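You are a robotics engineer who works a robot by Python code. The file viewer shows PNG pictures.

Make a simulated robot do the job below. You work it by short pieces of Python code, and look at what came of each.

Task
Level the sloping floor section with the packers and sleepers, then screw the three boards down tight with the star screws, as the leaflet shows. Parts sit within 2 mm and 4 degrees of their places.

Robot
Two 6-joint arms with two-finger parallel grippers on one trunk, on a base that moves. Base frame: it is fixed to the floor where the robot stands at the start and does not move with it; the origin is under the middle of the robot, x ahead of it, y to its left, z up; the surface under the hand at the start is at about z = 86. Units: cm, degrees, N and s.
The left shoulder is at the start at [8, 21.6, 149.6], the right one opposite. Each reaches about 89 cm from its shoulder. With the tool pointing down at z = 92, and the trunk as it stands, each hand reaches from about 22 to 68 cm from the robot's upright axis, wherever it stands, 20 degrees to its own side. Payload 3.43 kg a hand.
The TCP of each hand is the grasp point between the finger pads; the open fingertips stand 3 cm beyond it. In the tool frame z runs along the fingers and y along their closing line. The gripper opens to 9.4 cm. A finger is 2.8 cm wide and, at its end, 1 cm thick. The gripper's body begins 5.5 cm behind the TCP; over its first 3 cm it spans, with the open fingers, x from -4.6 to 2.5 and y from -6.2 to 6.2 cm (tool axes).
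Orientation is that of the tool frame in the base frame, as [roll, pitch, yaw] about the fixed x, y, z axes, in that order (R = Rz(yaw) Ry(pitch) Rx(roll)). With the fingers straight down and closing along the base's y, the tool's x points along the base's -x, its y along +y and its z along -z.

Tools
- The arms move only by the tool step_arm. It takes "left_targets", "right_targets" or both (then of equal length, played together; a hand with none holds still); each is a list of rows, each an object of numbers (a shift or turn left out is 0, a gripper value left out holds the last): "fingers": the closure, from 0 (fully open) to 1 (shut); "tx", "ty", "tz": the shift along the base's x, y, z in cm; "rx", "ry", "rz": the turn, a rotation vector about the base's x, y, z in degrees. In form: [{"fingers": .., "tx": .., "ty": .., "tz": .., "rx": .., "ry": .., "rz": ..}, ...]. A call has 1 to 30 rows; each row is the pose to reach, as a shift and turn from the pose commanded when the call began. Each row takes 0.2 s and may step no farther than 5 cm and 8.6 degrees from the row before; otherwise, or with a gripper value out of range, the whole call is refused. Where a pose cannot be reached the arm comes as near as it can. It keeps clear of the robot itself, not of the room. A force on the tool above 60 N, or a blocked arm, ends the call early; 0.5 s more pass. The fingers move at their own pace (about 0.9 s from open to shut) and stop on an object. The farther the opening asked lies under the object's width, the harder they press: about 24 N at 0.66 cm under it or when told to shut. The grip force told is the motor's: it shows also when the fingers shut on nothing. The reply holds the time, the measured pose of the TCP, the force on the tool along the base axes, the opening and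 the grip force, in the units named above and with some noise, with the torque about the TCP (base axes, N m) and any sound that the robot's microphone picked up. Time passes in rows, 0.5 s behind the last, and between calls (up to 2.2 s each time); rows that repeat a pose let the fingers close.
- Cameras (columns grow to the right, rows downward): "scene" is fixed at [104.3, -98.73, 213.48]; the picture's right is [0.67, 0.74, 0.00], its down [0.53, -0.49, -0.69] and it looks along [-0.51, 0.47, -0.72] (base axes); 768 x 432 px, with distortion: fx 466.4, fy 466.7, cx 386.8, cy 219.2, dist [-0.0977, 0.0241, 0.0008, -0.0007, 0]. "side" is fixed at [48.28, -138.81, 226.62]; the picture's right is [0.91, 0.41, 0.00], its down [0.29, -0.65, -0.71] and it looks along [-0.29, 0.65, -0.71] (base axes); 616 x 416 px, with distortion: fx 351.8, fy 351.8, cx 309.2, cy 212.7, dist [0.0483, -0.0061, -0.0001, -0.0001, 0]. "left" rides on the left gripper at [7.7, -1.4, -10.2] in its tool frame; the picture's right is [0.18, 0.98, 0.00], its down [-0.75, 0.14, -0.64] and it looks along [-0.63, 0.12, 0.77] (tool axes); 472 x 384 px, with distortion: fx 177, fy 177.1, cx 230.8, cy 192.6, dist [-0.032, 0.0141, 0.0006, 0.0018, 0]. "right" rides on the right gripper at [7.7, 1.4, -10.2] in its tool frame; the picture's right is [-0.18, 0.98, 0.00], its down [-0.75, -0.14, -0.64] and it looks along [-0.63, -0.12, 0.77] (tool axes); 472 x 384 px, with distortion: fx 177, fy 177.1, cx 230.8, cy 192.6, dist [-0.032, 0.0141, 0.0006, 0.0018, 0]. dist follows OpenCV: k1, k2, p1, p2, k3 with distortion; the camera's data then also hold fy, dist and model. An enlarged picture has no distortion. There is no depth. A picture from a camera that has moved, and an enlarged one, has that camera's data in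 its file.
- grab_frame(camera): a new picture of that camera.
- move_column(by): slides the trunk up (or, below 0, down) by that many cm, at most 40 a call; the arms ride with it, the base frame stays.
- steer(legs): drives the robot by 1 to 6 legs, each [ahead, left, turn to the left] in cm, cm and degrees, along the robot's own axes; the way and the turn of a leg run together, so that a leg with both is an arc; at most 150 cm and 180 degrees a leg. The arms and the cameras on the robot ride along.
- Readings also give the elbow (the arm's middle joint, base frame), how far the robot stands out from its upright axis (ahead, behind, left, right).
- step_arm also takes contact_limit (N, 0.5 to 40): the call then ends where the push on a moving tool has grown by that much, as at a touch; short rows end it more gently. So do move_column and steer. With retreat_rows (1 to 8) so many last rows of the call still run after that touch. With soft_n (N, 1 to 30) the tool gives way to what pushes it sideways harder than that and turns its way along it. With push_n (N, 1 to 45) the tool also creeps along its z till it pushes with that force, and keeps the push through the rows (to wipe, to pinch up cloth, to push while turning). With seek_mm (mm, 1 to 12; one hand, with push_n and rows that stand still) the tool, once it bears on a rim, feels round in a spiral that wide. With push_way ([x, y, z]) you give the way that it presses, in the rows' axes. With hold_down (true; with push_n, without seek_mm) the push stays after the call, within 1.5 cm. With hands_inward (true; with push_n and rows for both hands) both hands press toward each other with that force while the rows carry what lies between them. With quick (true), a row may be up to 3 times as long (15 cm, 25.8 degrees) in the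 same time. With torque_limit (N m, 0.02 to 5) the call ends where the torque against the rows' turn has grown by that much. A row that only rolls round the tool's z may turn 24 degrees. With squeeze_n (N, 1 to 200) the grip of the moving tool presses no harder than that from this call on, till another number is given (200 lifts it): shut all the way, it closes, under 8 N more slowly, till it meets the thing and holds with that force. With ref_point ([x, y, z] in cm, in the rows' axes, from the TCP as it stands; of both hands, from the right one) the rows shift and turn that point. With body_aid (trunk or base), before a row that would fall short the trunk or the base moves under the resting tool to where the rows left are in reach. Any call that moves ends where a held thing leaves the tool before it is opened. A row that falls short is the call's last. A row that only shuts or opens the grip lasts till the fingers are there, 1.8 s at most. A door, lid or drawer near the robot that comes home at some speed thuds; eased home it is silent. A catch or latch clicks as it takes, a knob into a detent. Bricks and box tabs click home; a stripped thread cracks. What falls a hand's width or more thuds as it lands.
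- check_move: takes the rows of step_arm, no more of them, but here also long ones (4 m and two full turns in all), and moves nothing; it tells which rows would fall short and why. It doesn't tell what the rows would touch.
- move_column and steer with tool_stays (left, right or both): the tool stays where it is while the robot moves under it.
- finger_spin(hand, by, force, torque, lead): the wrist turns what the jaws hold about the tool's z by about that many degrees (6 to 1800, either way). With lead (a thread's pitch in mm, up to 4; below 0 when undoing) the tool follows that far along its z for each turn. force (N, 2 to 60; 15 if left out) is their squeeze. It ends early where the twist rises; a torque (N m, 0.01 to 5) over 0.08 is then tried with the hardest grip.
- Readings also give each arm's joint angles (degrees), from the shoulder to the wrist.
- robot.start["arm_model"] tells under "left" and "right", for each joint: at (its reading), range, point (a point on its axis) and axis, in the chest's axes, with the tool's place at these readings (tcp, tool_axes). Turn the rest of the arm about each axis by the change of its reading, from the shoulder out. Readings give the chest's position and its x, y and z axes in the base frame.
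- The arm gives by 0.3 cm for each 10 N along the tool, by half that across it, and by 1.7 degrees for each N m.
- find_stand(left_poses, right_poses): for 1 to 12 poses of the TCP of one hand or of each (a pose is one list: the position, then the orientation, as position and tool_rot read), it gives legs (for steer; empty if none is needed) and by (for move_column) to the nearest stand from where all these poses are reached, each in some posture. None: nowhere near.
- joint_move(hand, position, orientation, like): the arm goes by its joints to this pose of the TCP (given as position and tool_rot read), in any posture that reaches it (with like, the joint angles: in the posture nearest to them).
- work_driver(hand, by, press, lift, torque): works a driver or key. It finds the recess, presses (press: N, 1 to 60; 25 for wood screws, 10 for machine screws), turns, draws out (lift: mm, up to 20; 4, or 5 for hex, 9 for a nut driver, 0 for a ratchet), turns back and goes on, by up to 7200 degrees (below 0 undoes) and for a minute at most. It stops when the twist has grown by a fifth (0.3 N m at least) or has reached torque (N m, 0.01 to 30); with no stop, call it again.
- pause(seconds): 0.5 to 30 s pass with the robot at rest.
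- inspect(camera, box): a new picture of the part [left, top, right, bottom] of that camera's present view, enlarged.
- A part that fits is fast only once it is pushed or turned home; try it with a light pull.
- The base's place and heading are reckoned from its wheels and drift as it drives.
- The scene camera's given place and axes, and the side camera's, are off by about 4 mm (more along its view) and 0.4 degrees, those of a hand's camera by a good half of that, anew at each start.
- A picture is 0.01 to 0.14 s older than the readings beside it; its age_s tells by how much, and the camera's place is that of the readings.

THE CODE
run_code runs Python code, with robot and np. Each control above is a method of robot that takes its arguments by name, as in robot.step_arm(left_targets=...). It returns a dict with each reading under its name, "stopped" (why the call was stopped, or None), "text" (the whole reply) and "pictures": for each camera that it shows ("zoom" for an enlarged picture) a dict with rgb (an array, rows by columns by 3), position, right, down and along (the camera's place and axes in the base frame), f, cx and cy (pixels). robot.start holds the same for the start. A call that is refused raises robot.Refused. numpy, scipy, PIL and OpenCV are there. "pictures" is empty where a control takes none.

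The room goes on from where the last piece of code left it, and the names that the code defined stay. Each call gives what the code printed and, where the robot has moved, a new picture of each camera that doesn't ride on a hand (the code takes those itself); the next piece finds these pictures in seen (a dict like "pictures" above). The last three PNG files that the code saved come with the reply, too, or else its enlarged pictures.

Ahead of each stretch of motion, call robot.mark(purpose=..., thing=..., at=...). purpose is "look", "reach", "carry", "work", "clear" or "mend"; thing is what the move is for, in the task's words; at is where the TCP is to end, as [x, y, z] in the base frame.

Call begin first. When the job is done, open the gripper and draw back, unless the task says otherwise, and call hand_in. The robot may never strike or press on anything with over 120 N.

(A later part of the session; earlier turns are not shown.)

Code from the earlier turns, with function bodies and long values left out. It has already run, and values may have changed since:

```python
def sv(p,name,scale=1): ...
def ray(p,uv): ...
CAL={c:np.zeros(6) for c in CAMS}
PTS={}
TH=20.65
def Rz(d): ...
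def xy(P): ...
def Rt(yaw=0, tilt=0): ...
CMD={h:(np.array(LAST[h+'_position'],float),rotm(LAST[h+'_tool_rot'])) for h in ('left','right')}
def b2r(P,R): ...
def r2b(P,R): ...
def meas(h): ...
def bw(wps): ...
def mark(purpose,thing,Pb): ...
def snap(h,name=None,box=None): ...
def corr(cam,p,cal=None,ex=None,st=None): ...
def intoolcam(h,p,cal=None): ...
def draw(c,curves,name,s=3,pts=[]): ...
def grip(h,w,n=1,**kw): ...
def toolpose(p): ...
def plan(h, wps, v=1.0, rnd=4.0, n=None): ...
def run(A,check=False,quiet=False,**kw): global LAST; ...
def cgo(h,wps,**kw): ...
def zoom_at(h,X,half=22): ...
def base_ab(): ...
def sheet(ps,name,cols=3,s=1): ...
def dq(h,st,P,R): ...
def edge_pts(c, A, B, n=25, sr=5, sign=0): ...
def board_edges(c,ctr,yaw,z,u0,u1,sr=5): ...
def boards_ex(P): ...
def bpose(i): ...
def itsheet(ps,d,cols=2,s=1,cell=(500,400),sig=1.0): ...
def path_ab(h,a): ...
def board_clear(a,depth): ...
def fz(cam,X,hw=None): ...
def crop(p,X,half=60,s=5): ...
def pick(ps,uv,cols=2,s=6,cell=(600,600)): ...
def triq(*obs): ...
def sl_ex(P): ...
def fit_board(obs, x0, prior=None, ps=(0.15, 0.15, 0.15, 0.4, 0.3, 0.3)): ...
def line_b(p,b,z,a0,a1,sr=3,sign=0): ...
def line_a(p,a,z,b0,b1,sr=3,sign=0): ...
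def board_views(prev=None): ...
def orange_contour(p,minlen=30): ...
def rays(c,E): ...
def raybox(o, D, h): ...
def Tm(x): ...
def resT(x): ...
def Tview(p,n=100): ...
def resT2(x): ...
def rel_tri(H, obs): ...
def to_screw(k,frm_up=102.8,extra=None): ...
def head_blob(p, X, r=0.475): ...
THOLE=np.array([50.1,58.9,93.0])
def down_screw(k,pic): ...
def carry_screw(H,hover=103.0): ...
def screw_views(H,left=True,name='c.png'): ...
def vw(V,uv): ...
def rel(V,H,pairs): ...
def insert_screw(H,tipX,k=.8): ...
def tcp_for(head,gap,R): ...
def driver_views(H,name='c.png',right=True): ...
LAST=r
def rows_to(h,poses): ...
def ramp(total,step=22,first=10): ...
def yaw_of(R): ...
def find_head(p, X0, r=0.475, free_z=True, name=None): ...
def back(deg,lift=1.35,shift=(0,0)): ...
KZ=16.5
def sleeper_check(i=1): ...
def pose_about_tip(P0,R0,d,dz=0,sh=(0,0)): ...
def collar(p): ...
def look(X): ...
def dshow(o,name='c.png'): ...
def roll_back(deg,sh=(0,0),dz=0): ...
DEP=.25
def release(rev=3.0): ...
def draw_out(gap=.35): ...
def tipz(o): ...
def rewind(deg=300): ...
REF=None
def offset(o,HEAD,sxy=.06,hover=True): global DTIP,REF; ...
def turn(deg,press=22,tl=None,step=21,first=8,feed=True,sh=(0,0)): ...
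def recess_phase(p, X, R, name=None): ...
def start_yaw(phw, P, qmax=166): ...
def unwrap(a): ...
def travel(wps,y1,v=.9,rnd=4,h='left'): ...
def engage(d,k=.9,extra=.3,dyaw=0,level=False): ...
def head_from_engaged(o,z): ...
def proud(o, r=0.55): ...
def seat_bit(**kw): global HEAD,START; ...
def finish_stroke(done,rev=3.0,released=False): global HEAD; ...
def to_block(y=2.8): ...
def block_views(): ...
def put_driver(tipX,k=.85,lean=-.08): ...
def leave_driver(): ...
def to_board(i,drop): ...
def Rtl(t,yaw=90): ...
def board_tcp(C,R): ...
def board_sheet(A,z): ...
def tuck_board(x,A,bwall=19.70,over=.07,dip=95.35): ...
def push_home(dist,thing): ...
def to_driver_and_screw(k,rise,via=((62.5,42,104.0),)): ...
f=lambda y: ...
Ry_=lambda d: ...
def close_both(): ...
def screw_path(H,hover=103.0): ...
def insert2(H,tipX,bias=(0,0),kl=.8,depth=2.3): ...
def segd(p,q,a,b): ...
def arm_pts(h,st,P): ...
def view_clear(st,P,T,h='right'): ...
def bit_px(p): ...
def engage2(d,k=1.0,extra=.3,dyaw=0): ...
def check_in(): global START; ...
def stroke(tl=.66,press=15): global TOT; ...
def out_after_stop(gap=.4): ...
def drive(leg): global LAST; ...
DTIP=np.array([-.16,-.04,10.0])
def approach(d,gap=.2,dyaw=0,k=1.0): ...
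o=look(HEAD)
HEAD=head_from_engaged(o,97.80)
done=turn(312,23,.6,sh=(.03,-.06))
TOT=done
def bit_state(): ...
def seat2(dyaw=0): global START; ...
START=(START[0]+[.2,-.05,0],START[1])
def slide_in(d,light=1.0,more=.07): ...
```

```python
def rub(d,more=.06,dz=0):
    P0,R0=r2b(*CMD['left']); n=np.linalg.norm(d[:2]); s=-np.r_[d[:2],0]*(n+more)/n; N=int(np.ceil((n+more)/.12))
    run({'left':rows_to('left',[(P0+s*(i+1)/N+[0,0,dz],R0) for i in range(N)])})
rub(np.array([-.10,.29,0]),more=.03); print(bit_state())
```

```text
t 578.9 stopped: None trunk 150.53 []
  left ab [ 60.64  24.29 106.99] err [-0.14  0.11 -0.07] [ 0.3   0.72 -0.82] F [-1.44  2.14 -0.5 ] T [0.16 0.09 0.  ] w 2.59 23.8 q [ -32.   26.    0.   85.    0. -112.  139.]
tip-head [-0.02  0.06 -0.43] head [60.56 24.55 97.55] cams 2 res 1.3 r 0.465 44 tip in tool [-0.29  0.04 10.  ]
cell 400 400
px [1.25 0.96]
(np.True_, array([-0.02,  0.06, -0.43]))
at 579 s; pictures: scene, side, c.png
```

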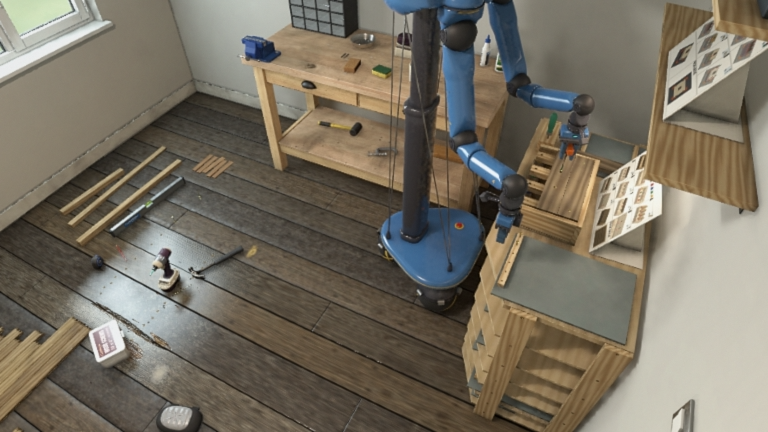

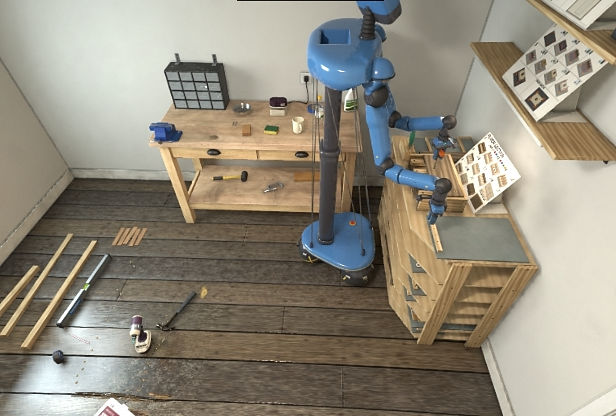

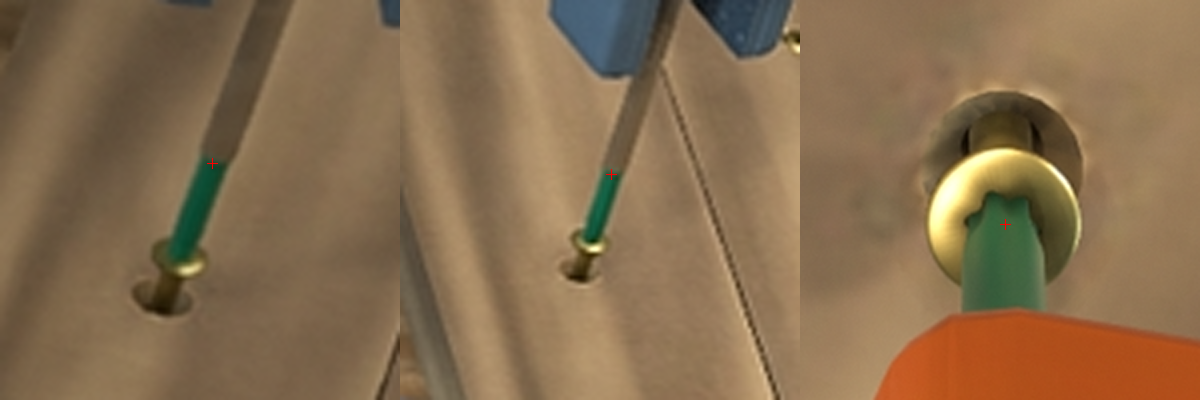

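```python
def radial():
    s=base_ab(); sh=np.r_[s[:2],0]+Rz(s[2])@[7.96,21.56,0]; v=HEAD[:2]-sh[:2]; return np.r_[v/np.linalg.norm(v),0]
BIAS=.07
def seat2(dyaw=0):
    global START
    o=look(HEAD); d,H_=offset(o,HEAD)
    if not(np.abs(d[:2]).max()<.4 and .1<d[2]<1.2): dshow(o); raise RuntimeError('aim looks wrong')
    engage2(d+BIAS*radial(),k=1.0,dyaw=dyaw,extra=.12); ok,d=bit_state()
    if not ok and .06<np.linalg.norm(d[:2])<.3 and 1.5<LAST['left_ft_force'][2]<7:
        rub(d,more=.08); ok,d=bit_state()
    if not ok: raise RuntimeError('bit not in')
    START=r2b(*CMD['left'])
def load_shift():
    T=np.array(LAST['left_ft_torque'])@Rz(TH); return np.clip(np.array([-T[1],T[0]])/.1*.04,-.12,.12)
def stroke(tl=.66,press=15):
    global TOT
    rewind(300); seat2(); done=turn(303,press,tl,sh=load_shift()); TOT+=done
    if LAST['stopped']: raise RuntimeError('torque stop')
    finish_stroke(done); print('total',TOT)
HEAD[2]=97.48; sh=load_shift(); START=r2b(*CMD['left']); START=(START[0]+np.r_[sh,0],START[1])
mark('work','star screw',r2b(*CMD['left'])[0]-[0,0,1])
done=turn(303,15,.62,sh=sh); TOT+=done; finish_stroke(done)
stroke(.64)
```

```text
t 582.9 stopped: None trunk 150.52 []
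  left ab [ 60.91  24.28 106.79] err [ 0.03 -0.05  0.88] [-0.24  0.27 -0.42] F [-1.53  3.03 16.6 ] T [0.27 0.19 0.2 ] w 2.6 23.5 q [ -31.   26.    0.   84.    0. -111. -164.]
turned 302.9 twist 0.2 push 16.6
t 583.7 stopped: None trunk 150.51 []
  left ab [ 60.87  24.29 106.88] err [-0.01 -0.05  0.05] [-0.42  0.4  -0.82] F [-0.27  0.42 -0.4 ] T [0.12 0.06 0.01] w 2.6 24.4 q [ -31.   26.    0.   85.    1. -111. -161.]
head z seen 97.29 reckoned 97.24
side load [-0.64  1.23] shift [-0.04  0.07] untwist 0
t 584.6 stopped: None trunk 150.53 []
  left ab [ 61.02  24.39 107.34] err [ 0.18 -0.02 -0.1 ] [-0.4   0.5  -0.92] F [ 0.7   0.16 -0.5 ] T [ 0.01  0.01 -0.01] w 2.6 24.3 q [ -31.   26.    0.   86.    1. -112. -161.]
tip-head [-0.04 -0.02  0.35] head [60.62 24.53 97.24] cams 2 res 0.7 r 0.471 44 tip in tool [-0.54 -0.03 10.  ]
cell 400 400
t 588.0 stopped: None trunk 150.53 []
  left ab [ 60.64  24.28 107.41] err [-0.1   0.03 -0.03] [ 0.11  0.66 -0.82] F [-0.25  0.2  -1.6 ] T [-0.01  0.   -0.03] w 2.6 24.0 q [ -32.   26.    0.   86.    0. -112.  139.]
tip-head [0.06 0.24 0.39] head [60.59 24.5  97.24] cams 2 res 0.9 r 0.471 47 tip in tool [-0.54 -0.04 10.  ]
t 589.6 stopped: None trunk 150.55 []
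  left ab [ 60.54  24.05 106.73] err [-0.09  0.01  0.05] [ 0.2   0.38 -1.02] F [ 2.54 -0.64 -0.9 ] T [ 0.03 -0.21  0.  ] w 2.59 24.0 q [ -32.   26.    0.   85.    0. -111.  139.]
tip-head [-0.01  0.06 -0.3 ] head [60.53 24.51 97.24] cams 2 res 1.7 r 0.468 41 tip in tool [-0.54 -0.04 10.  ]
cell 400 400
px [ 1.37 -2.66]
t 593.8 stopped: None trunk 150.49 []
  left ab [ 60.59  24.26 106.31] err [-0.26  0.12  0.8 ] [-0.28  0.49 -0.32] F [-2.99  1.98 16.8 ] T [0.29 0.21 0.33] w 2.6 23.8 q [ -32.   26.    0.   84.    0. -110. -164.]
turned 302.7 twist 0.33 push 16.8
t 594.4 stopped: None trunk 150.59 []
  left ab [ 60.63  24.32 106.49] err [-0.22  0.17  0.05] [ 0.03  0.61 -1.12] F [-0.91  1.84 -0.5 ] T [ 0.19  0.13 -0.05] w 2.6 23.9 q [ -32.   26.    0.   85.    0. -111. -161.]
head z seen 97.05 reckoned 97.0
side load [-1.36  1.94] shift [-0.08  0.12] untwist 0
t 595.9 stopped: None trunk 150.59 []
  left ab [ 60.78  24.27 107.22] err [0.02 0.01 0.17] [-0.3   0.48 -1.12] F [-0.4   0.36 -0.7 ] T [-0.01 -0.03  0.01] w 2.6 24.0 q [ -32.   26.    0.   86.    0. -112. -161.]
tip-head [ 0.03 -0.06  0.53] head [60.56 24.52 97.  ] cams 2 res 1.0 r 0.473 46 tip in tool [-0.29 -0.04 10.  ]
cell 400 400
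total 917.8
at 596 s; pictures: scene, side, c.png
```

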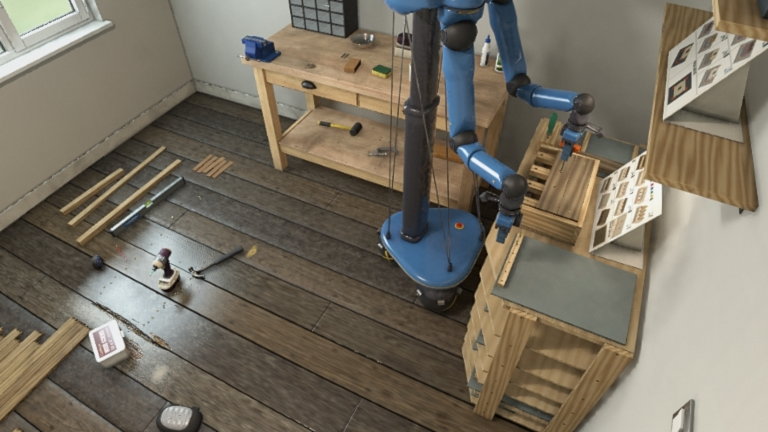

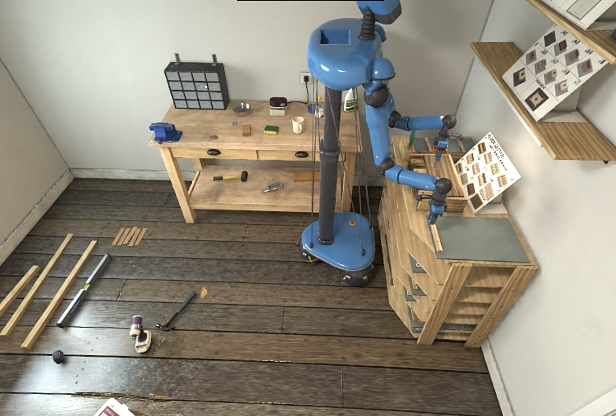

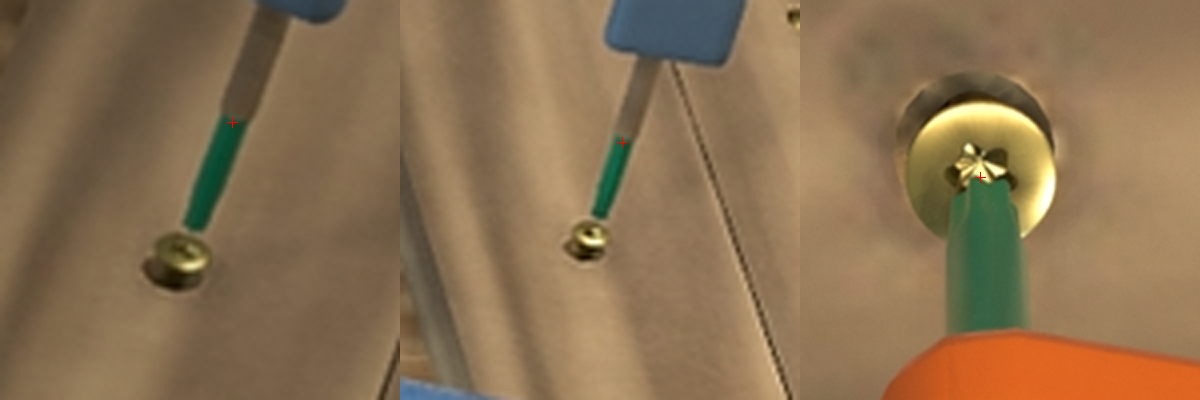

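```python
def tipT():
    ct=intoolcam('left',o['hand'],CAL['left']); oo,dd=ray(ct,REF); return (oo+dd*(DTIP[2]-DEP-oo[2])/dd[2])[:2]
STIP=np.array([-.54,-.04])
def rewind(deg=300):
    P0,R0=r2b(*CMD['left']); Tn=np.r_[tipT(),DTIP[2]]
    want=START[0]+START[1]@np.r_[STIP,DTIP[2]]
    P1,R1=pose_about_tip(P0,R0,deg); sh=(want-(P1+R1@Tn))[:2]; roll_back(deg,sh)
def stroke(tl=.66,press=15):
    global TOT,STIP
    rewind(300); seat2(); STIP=tipT(); done=turn(303,press,tl,sh=np.clip(load_shift()-.10*radial()[:2],-.2,.2)); TOT+=done
    if LAST['stopped']: raise RuntimeError('torque stop')
    finish_stroke(done); print('total',TOT)
print(tipT())
stroke(.68); stroke(.72)
```

```text
[-0.29 -0.04]
t 599.4 stopped: None trunk 150.59 []
  left ab [ 60.64  24.18 107.13] err [ 0.09 -0.09  0.08] [ 0.07  0.44 -1.12] F [-0.5  -0.77 -0.3 ] T [-0.   -0.03 -0.01] w 2.6 24.0 q [ -32.   26.    0.   86.    0. -112.  139.]
tip-head [ 0.1  -0.11  0.38] head [60.54 24.51 97.  ] cams 2 res 0.9 r 0.469 44 tip in tool [-0.28 -0.05 10.  ]
t 600.4 stopped: None trunk 150.59 []
  left ab [ 60.39  24.41 106.4 ] err [-0.01 -0.01  0.1 ] [-0.13  0.07 -1.12] F [ 1.51 -1.1   2.  ] T [-0.01 -0.11  0.  ] w 2.6 24.3 q [ -32.   25.    0.   86.    0. -111.  139.]
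tip-head [ 0.01  0.01 -0.19] head [60.49 24.52 97.  ] cams 2 res 1.7 r 0.466 44 tip in tool [-0.28 -0.05 10.  ]
cell 400 400
px [ 1.54 -2.01]
t 604.4 stopped: None trunk 150.44 []
  left ab [ 60.59  24.49 106.16] err [ 0.1  -0.06  0.86] [-0.41  0.01 -0.22] F [ 1.44  0.42 17.7 ] T [ 0.06 -0.18  0.33] w 2.6 24.5 q [ -31.   25.    0.   85.    0. -110. -164.]
turned 302.4 twist 0.33 push 17.7
t 605.2 stopped: None trunk 150.44 []
  left ab [ 60.46  24.41 106.29] err [-0.03 -0.15 -0.  ] [-0.21  0.46 -0.92] F [ 2.58  1.17 -1.6 ] T [ 0.07 -0.23 -0.01] w 2.59 23.9 q [ -31.   25.    0.   85.    0. -110. -161.]
head z seen 96.89 reckoned 96.76
side load [2.38 0.76] shift [0.14 0.05] untwist 0
t 606.1 stopped: None trunk 150.51 []
  left ab [ 60.72  24.62 106.94] err [0.08 0.02 0.05] [-0.4   0.5  -1.02] F [-0.47  1.03 -0.7 ] T [-0.01 -0.01  0.06] w 2.59 23.6 q [ -31.   26.    0.   86.    1. -112. -162.]
tip-head [0.09 0.06 0.57] head [60.54 24.63 96.76] cams 2 res 1.1 r 0.471 44 tip in tool [-0.31  0.07 10.  ]
cell 400 400
total 1220.1999999999998
t 609.4 stopped: None trunk 150.51 []
  left ab [ 60.52  24.44 106.94] err [0.   0.02 0.05] [ 0.26  0.5  -0.82] F [ 0.34 -1.09 -0.2 ] T [-0.01 -0.01  0.03] w 2.59 23.7 q [ -32.   26.    0.   86.    0. -112.  139.]
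tip-head [-0.09  0.09  0.52] head [60.51 24.6  96.75] cams 2 res 1.3 r 0.467 46 tip in tool [-0.3   0.05 10.  ]
t 610.4 stopped: None trunk 150.52 []
  left ab [ 60.6   24.37 106.13] err [ 0.05 -0.    0.13] [ 0.42  0.34 -1.02] F [0.93 1.89 2.1 ] T [ 0.11 -0.1   0.01] w 2.59 24.1 q [ -32.   25.    0.   85.   -0. -110.  139.]
tip-head [-0.01  0.03 -0.34] head [60.51 24.59 96.75] cams 2 res 1.4 r 0.469 43 tip in tool [-0.3   0.05 10.  ]
cell 400 400
px [0.92 0.65]
t 614.8 stopped: None trunk 150.55 []
  left ab [ 60.51  24.64 105.79] err [-0.12  0.09  0.78] [-0.6   0.47 -0.02] F [-1.36  0.08 17.6 ] T [0.04 0.13 0.4 ] w 2.6 23.9 q [ -31.   25.    0.   84.    1. -110. -164.]
turned 302.6 twist 0.4 push 17.6
t 615.4 stopped: None trunk 150.47 []
  left ab [ 60.72  24.55 105.89] err [ 0.08 -0.01 -0.11] [-0.36  0.7  -1.02] F [-0.65  1.1   0.3 ] T [ 0.05  0.02 -0.01] w 2.6 23.6 q [ -31.   25.    0.   85.    1. -110. -161.]
head z seen 96.57 reckoned 96.51
side load [-0.24  0.53] shift [-0.01  0.03] untwist 0
t 616.4 stopped: None trunk 150.57 []
  left ab [ 60.8   24.56 106.74] err [ 0.18 -0.03  0.09] [-0.5   0.52 -1.12] F [-0.19  0.07 -0.3 ] T [-0.02  0.02  0.01] w 2.6 23.8 q [ -31.   25.    0.   86.    1. -111. -162.]
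tip-head [0.15 0.02 0.54] head [60.51 24.55 96.52] cams 2 res 1.3 r 0.472 45 tip in tool [-0.32  0.04 10.  ]
cell 400 400
total 1522.7999999999997
at 616 s; pictures: scene, side, c.png
```

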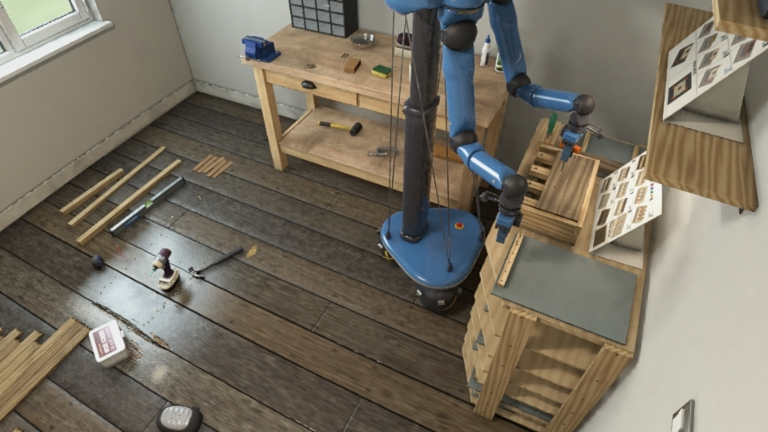

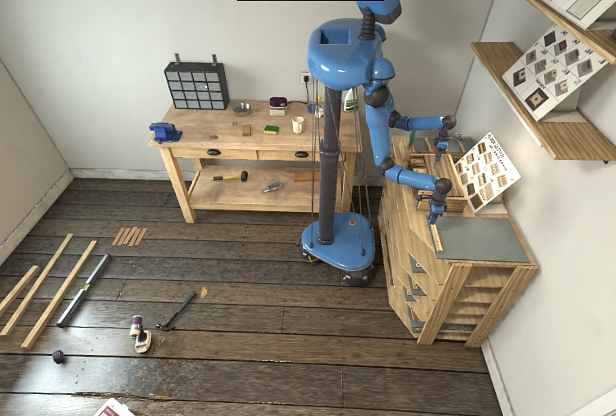

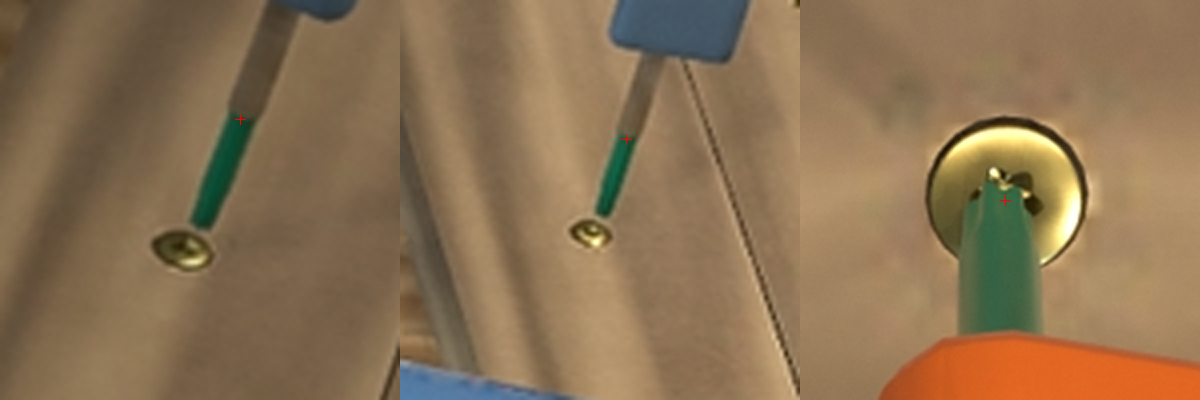

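```python
HEAD[2]=96.55
rewind(300); seat2(); STIP=tipT()
done=turn(215,18,.75,step=8,first=5,sh=np.clip(load_shift()-.08*radial()[:2],-.2,.2)); TOT+=done; print(TOT, LAST['stopped'])
if LAST['stopped']:
    HEAD[2]=96.47; out_after_stop(.45)
    o=look(HEAD); d,H_=offset(o,HEAD); dshow(o); print(tipz(o),r2b(*CMD['left'])[0],o['bit'])
```

```text
t 619.8 stopped: None trunk 150.57 []
  left ab [ 60.62  24.19 106.66] err [ 0.07 -0.17  0.01] [ 0.2   0.69 -0.92] F [-0.47 -0.68 -0.5 ] T [0.02 0.05 0.02] w 2.6 23.8 q [ -32.   26.    0.   85.    0. -111.  139.]
tip-head [ 0.   -0.02  0.45] head [60.5  24.52 96.55] cams 2 res 1.0 r 0.468 45 tip in tool [-0.32  0.03 10.  ]
t 620.8 stopped: None trunk 150.57 []
  left ab [ 60.49  24.4  105.81] err [ 0.01 -0.02 -0.02] [ 0.13  0.25 -0.82] F [ 1.63  0.35 -0.5 ] T [ 0.02 -0.11  0.  ] w 2.59 23.9 q [ -32.   25.    0.   85.    0. -110.  139.]
tip-head [-0.    0.03 -0.22] head [60.5  24.52 96.55] cams 2 res 1.1 r 0.463 44 tip in tool [-0.32  0.03 10.  ]
cell 400 400
px [ 1.05 -2.87]
t 625.2 stopped: stopped in row 18 (left hand): the torque grew by the amount asked; the commanded pose is now the measured one trunk 150.54 ['stopped in row 18 (left hand): the torque grew by the amount asked; the commanded pose is now the measured one']
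  left ab [ 60.57  24.54 105.68] err [0. 0. 0.] [0. 0. 0.] F [-0.89 -0.09  2.  ] T [0.02 0.15 0.21] w 2.6 23.5 q [ -32.   24.    0.   86.   -0. -109.   22.]
turned 117.4 twist 0.21 push 2.0
1640.1999999999998 stopped in row 18 (left hand): the torque grew by the amount asked; the commanded pose is now the measured one
[-1.51  0.25] [-0.08  0.01] 1.4699999999999998
t 626.6 stopped: None trunk 150.57 []
  left ab [ 60.4   24.43 106.55] err [-0.09 -0.12  0.01] [ 0.15 -0.33 -0.27] F [ 0.47 -0.18 -1.  ] T [ 0.01 -0.03 -0.02] w 2.59 23.8 q [ -32.   24.    0.   87.   -0. -110.   23.]
tip-head [0.04 0.03 0.5 ] head [60.5  24.53 96.47] cams 2 res 0.9 r 0.455 46 tip in tool [-0.24  0.04 10.  ]
cell 400 400
[60.5  24.5  97.01] [ 60.48  24.55 106.54] (np.float64(246.2), 155.0)
at 627 s; pictures: scene, side, c.png
```

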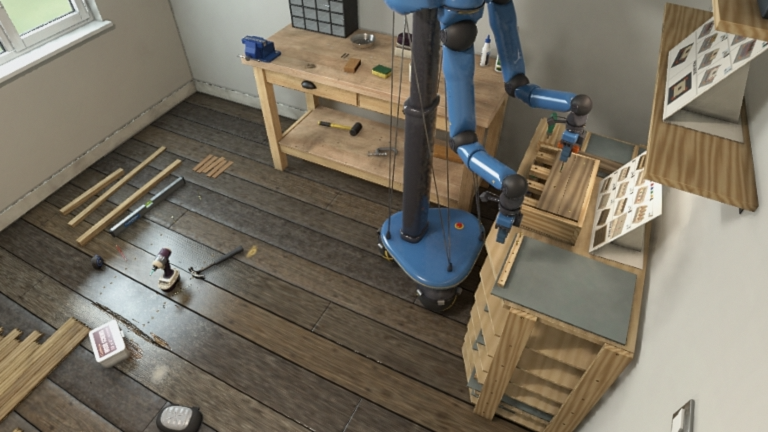

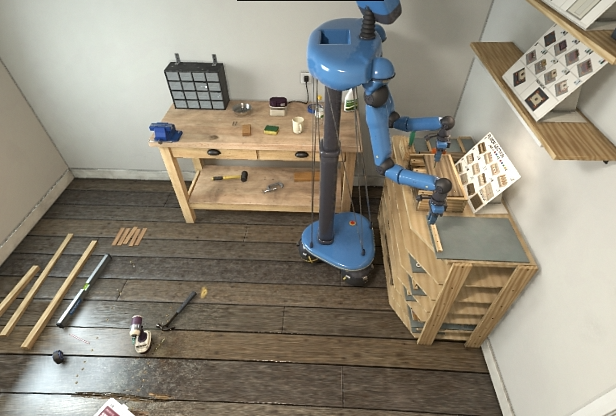

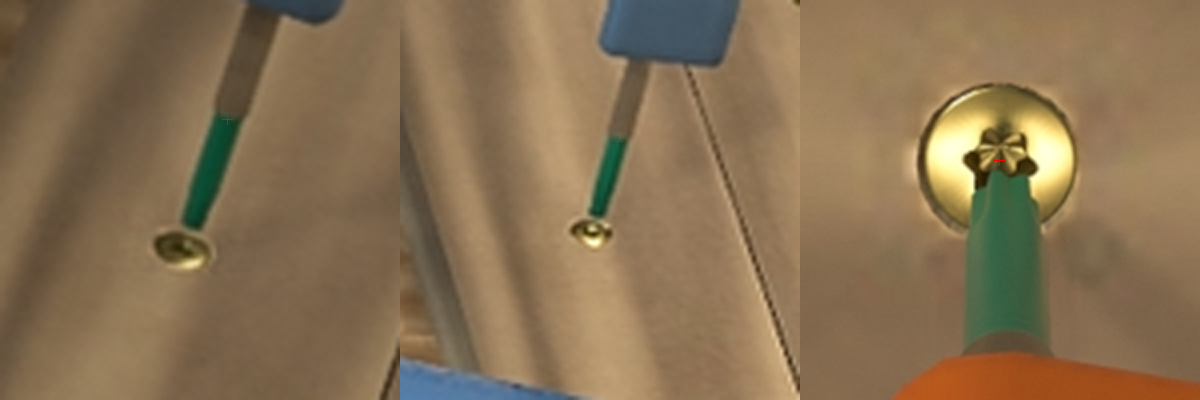

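```python
DTIP=np.array([-.07,.02,9.55])
T1=tcp_for(THOLE,.9,Rt(2.8)); P0,_=r2b(*CMD['left'])
wps=[P0+[.6,2,.8],(63,40,107.2),(63,54,105.8),(58,58.9,104.3),T1]
ps=travel(wps,2.8,1.0,3); aL=unwrap(rows_to('left',ps)); pl=np.array([p for p,_ in ps]); print(len(aL),np.round(pl,1).tolist(),np.hypot(pl[:,0]-50.63,pl[:,1]-49.9).min())
mark('carry','star driver',(50.1,58.9,96.1))
assert run({'left':aL},check=True); run({'left':aL})
V=block_views()
```

```text
13 [[60.9, 25.9, 107.1], [61.4, 28.9, 107.3], [62.0, 33.2, 107.3], [62.6, 37.4, 107.2], [63.0, 41.6, 107.0], [63.0, 45.9, 106.6], [63.0, 50.1, 106.2], [62.2, 54.3, 105.6], [59.5, 57.4, 104.8], [55.6, 58.9, 104.0], [52.4, 58.9, 103.7], [50.6, 58.9, 103.5], [50.0, 58.9, 103.4]] 8.978418193399328
t 629.7 stopped: None trunk 150.57 []
  left ab [ 49.96  58.91 103.38] err [-0.07  0.04 -0.07] [ 0.31 -0.29 -0.52] F [ 0.37 -1.    0.1 ] T [0.   0.03 0.  ] w 2.59 24.2 q [  15.   -3.    0.  117.   -0. -114.  -12.]
cell 600 600
bit (np.float64(246.3), 155.0)
at 630 s; pictures: scene, side, b.png
```

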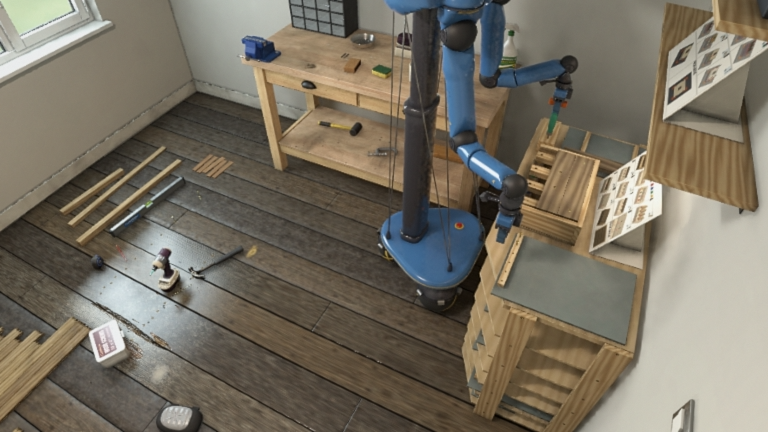

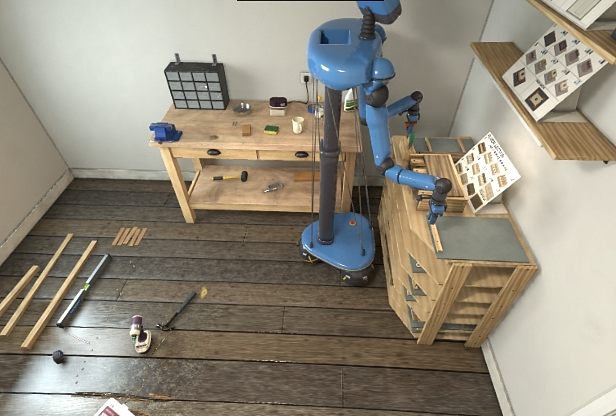

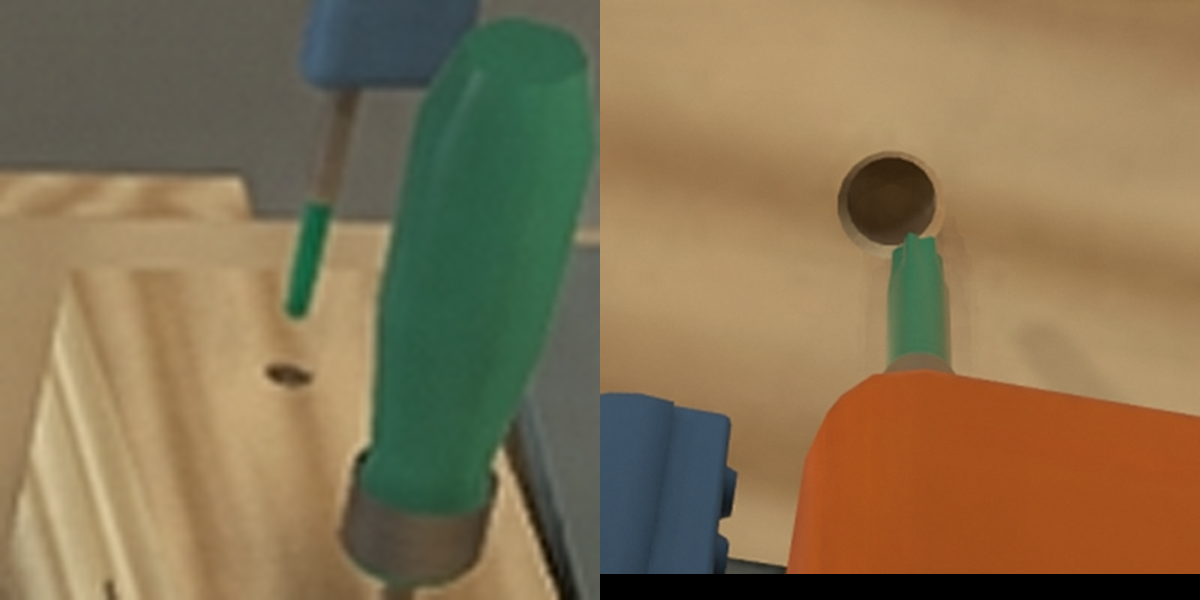

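```python
tipX=rel(V,THOLE,[((289,375),(296,314)),((891,204),(919,254))])
assert np.abs(tipX-THOLE)[:2].max()<.6
put_driver(tipX)
Dz=fz('side',(50.1,58.9,96)); sv(crop(Dz,(50.1,58.9,96),60),'a.png',4)
```

```text
side hole seen at [50.12 58.85]; left hole seen at [50.03 58.77]; 
tip-hole [-0.1   0.2   1.19] res [-0.3  0.1 -0.   0. ]
t 633.2 stopped: None trunk 150.57 []
  left ab [49.98 58.62 96.16] err [-0.06 -0.09 -0.01] [ 0.32 -0.49 -0.42] F [1.75 0.95 0.7 ] T [ 0.07 -0.05  0.02] w 2.59 24.0 q [  14.   -5.    0.  106.   -0. -101.  -12.]
at 633 s; pictures: scene, side, a.png
```

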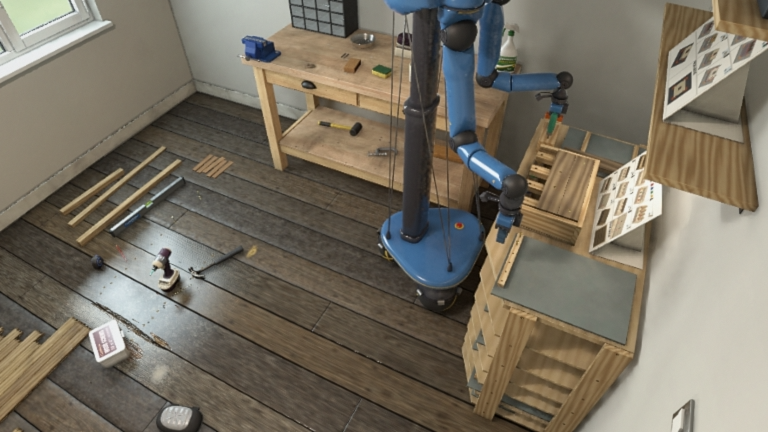

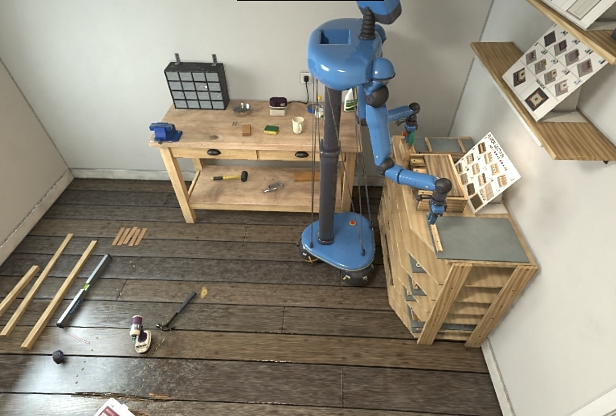

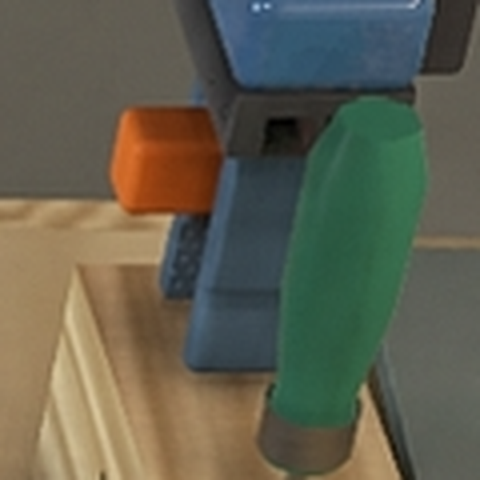

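```python
leave_driver()
C,Y=to_board(1,5.5); print(C,Y)
pB=snap('left'); ZB=[zoom_at('left',PTS[k],20) for k in ('bo1n','bo1f','tbFR')]
sv(pB,'a.png',2); sheet([z for z in ZB if z is not None],'b.png',2,1); print([z is None for z in ZB])
```

```text
t 634.5 stopped: None trunk 150.57 []
  left ab [49.91 58.56 96.28] err [-0.13 -0.15  0.11] [ 0.02 -0.5  -0.42] F [ 0.56  0.35 -0.1 ] T [-0.02  0.01 -0.04] w 5.0 0.1 q [  14.   -5.    0.  107.    0. -101.  -12.]
t 637.1 stopped: None trunk 150.57 []
  left ab [ 77.16  48.6  100.62] err [-0.03  0.3  -0.08] [-0.01 -0.3   0.18] F [-0.26 -0.12  0.8 ] T [-0.01  0.01  0.01] w 8.36 0.1 q [ -2.  42.   0.  45.   0. -87.   1.]
t 638.3 stopped: None trunk 145.0 []
  left ab [77.15 48.76 95.14] err [-0.04  0.46  0.01] [-0.21 -0.4   0.18] F [0.56 0.64 0.2 ] T [ 0.   -0.02  0.  ] w 8.36 0.1 q [ -2.  42.   0.  45.   0. -87.   1.]
  right ab [ 49.95 -21.01  95.28] err [-0.4  -0.23  0.35] [-0.   -0.   -0.32] F [-0.42 -0.27  0.5 ] T [ 0.01  0.04 -0.02] w 2.0 0.0 q [  42.   12.    0.   94.   -0. -106.  -42.]
[-78.2, 5.8]
[77.19 48.3  89.8 ] -1.0960437492536357
cell 500 400
[True, False, True]
at 638 s; pictures: scene, side, a.png, b.png
```

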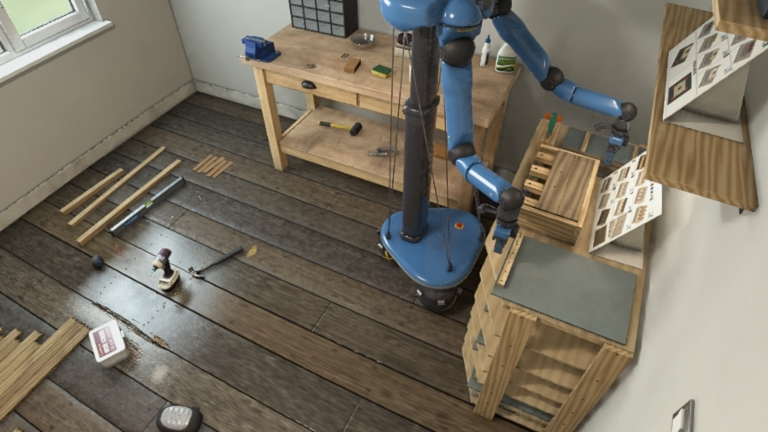

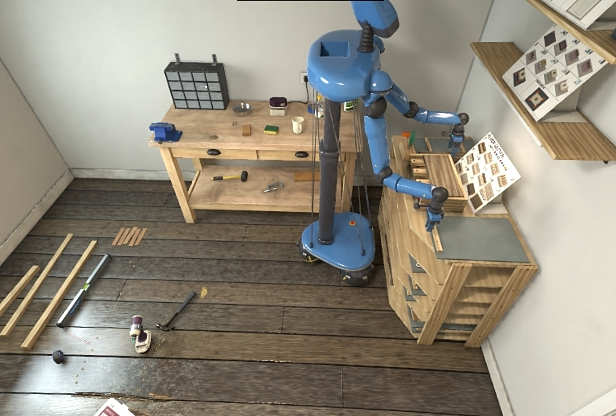

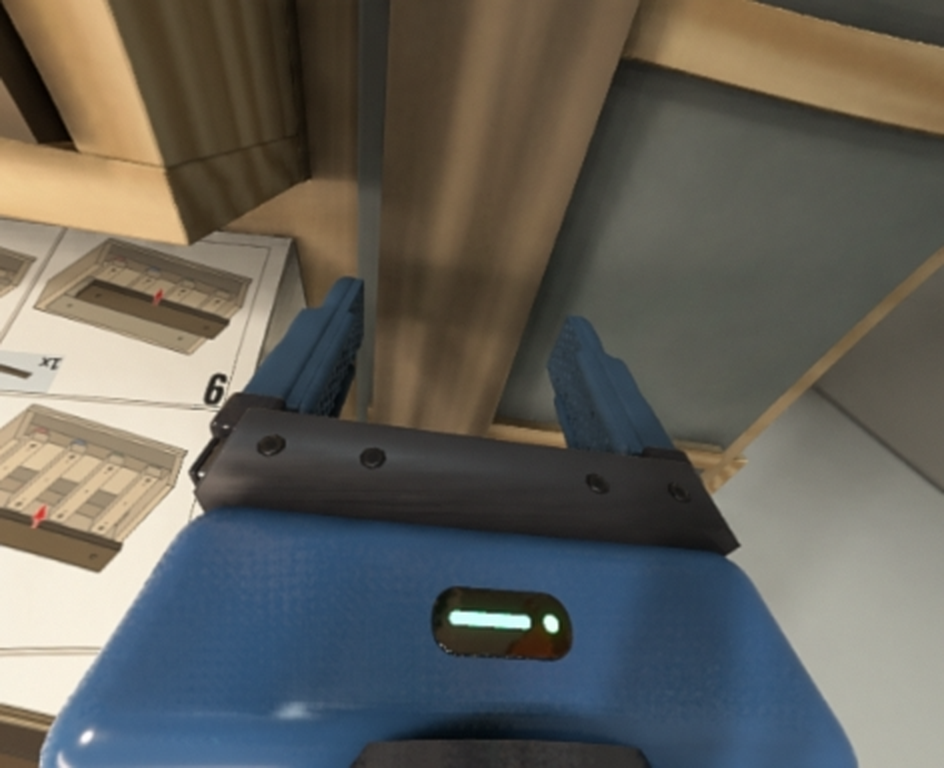

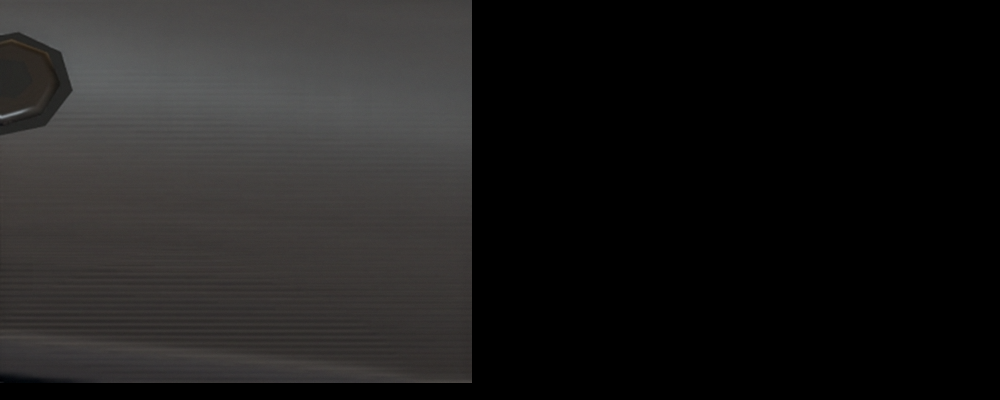

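```python
ZE=snap('left',box=[140,20,340,182]); cE=corr('left',ZE)
res=board_edges(cE,C,Y,89.78,-5,2,sr=14)
Pt,Rt_=toolpose(ZE); print(Pt,yaw_of(Rt_),r2b(*CMD['left'])[0])
curves=[(np.array([xy(np.r_[C[:2],89.78]+Rz(Y)@[u,sg*3.75,0]) for u in np.linspace(-8,8,30)]),(255,0,0)) for sg in (-1,1)]
draw(cE,curves,'a.png',2)
```

```text
edge -1 offset -3.852 yaw 0.07 24 25
edge 1 offset 3.652 yaw 0.05 25 25
[77.18 48.58 95.12] -0.9095613840203782 [77.19 48.3  95.13]
at 638 s; pictures: a.png
```

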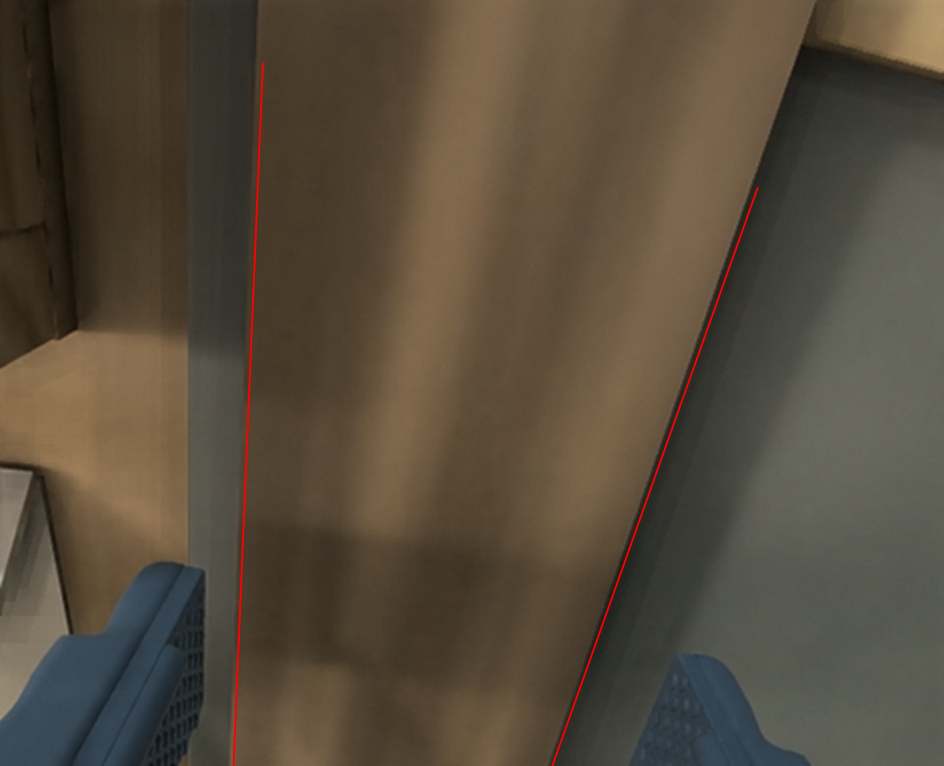

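```python
CMD['left']=b2r((77.18,48.63,95.13),Rt(-1.0))
G=np.array([C[0],C[1],91.6])
cgo('left',[((G[0],G[1],93.9),Rt(Y)),(G,Rt(Y))],rnd=.4,contact_limit=7)
ZE=snap('left',box=[140,20,340,182]); cE=corr('left',ZE); res=board_edges(cE,C,Y,89.78,-4,0,sr=14); print(toolpose(ZE)[0])
if not LAST['stopped']:
    grip('left',6.4,n=2)
    ZE2=snap('left',box=[140,20,340,182]); res=board_edges(corr('left',ZE2),C,Y,89.78,-4,0,sr=14); print(toolpose(ZE2)[0]); sv(snap('left'),'a.png',2)
```

```text
t 640.2 stopped: None trunk 144.98 []
  left ab [77.24 48.3  91.54] err [ 0.05 -0.01 -0.06] [-0.2  -0.2  -0.42] F [-0.78  0.19 -0.4 ] T [-0.04 -0.01 -0.01] w 8.36 0.0 q [ -2.  46.   0.  32.   0. -78.   1.]
edge -1 offset -4.161 yaw -6.7 13 25
edge 1 offset 3.731 yaw 0.1 23 23
[77.26 48.21 91.54]
t 641.2 stopped: None trunk 144.98 []
  left ab [77.08 48.19 91.57] err [-0.11 -0.12 -0.03] [-0.1  -0.2  -0.42] F [-0.74 -0.28  0.63] T [-0.09  0.22  0.07] w 7.51 24.0 q [ -2.  46.   0.  33.   0. -78.   1.]
edge -1 offset -4.008 yaw -1.41 17 23
edge 1 offset 3.821 yaw 4.53 10 23
[77.16 48.14 91.58]
at 641 s; pictures: scene, side, a.png
```

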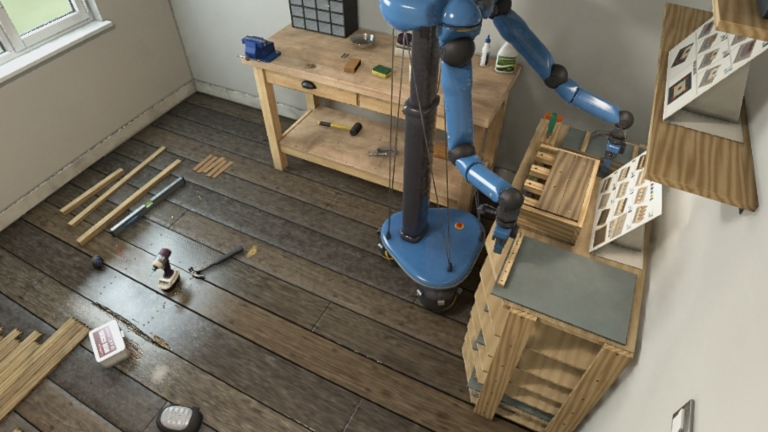

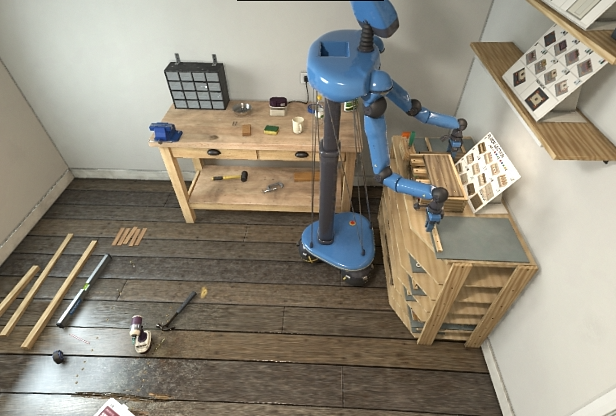

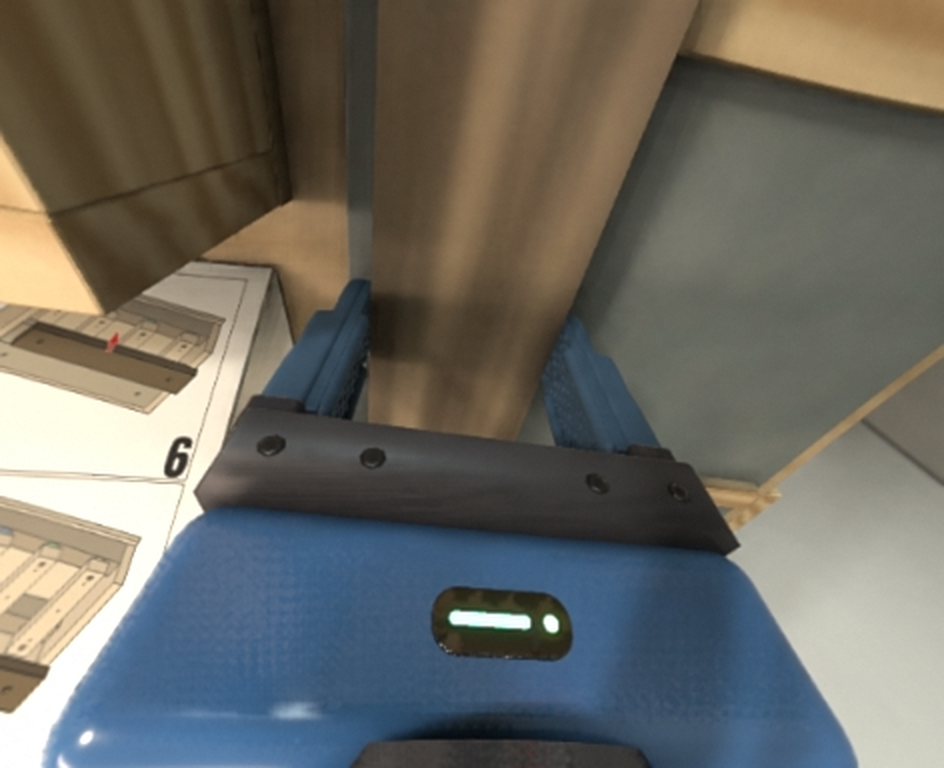

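```python
Pb=np.array([77.17,48.3,91.57]); Rb=Rt(Y); BIN=(C-Pb)@Rb; print(BIN)
CMD['left']=b2r(Pb,Rt(Y))
A1=51.55; Rh=Rtl(-2.0); Th=board_tcp((A1,19.27,98.75),Rh); print(Th)
P,R=r2b(*CMD['left'])
wps=[((P[0],P[1],101.6),R),((69,31,101.7),Rt(58)),((Th[0]+2.5,Th[1]+1.2,101.3),Rtl(-1.5,88)),(Th,Rh)]
a=plan('left',bw(wps),.85,4); print(len(a),board_clear(a,3-BIN[2]),[np.round(P,1).tolist() for P,R in path_ab('left',a)],[round(yaw_of(R),1) for P,R in path_ab('left',a)[:7]])
print(run({'left':a},check=True))
# distance of the board from the right hand
Pr=r2b(*meas('right'))[0]; print(Pr,min(np.linalg.norm((P+R@[u,v,0]-Pr)[:2]) for P,R in path_ab('left',a) for u in(-19,19) for v in(-3.75,3.75)))
S1=fz('scene',(55,18,95)); D1=fz('side',(55,22,95)); sv(S1,'a.png',1.5); sv(D1,'b.png',1.8)
```

```text
[-0.02  0.    1.77]
[ 51.55  19.31 100.52]
19 {'green': np.float64(4.86), 'tbar': np.float64(7.06), 'wall': np.float64(1.26), 'leaf': np.float64(1.8), 'framez': np.float64(1.08)} [[77.2, 48.3, 93.0], [77.2, 48.3, 95.7], [77.1, 48.1, 99.6], [76.3, 46.4, 101.6], [75.4, 44.5, 101.6], [74.4, 42.5, 101.6], [73.5, 40.6, 101.6], [72.6, 38.6, 101.7], [71.7, 36.7, 101.7], [70.7, 34.7, 101.7], [69.8, 32.7, 101.7], [68.2, 30.7, 101.7], [65.4, 28.5, 101.6], [62.2, 26.2, 101.5], [59.0, 24.0, 101.4], [55.9, 21.8, 101.3], [53.4, 20.3, 101.1], [52.0, 19.5, 100.6], [51.6, 19.3, 100.5]] [np.float64(-1.1), np.float64(-1.1), np.float64(-0.5), np.float64(5.4), np.float64(12.0), np.float64(18.7), np.float64(25.4)]
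True
[ 49.94 -21.05  95.24] 21.479798207184075
at 641 s; pictures: scene, side, a.png, b.png
```

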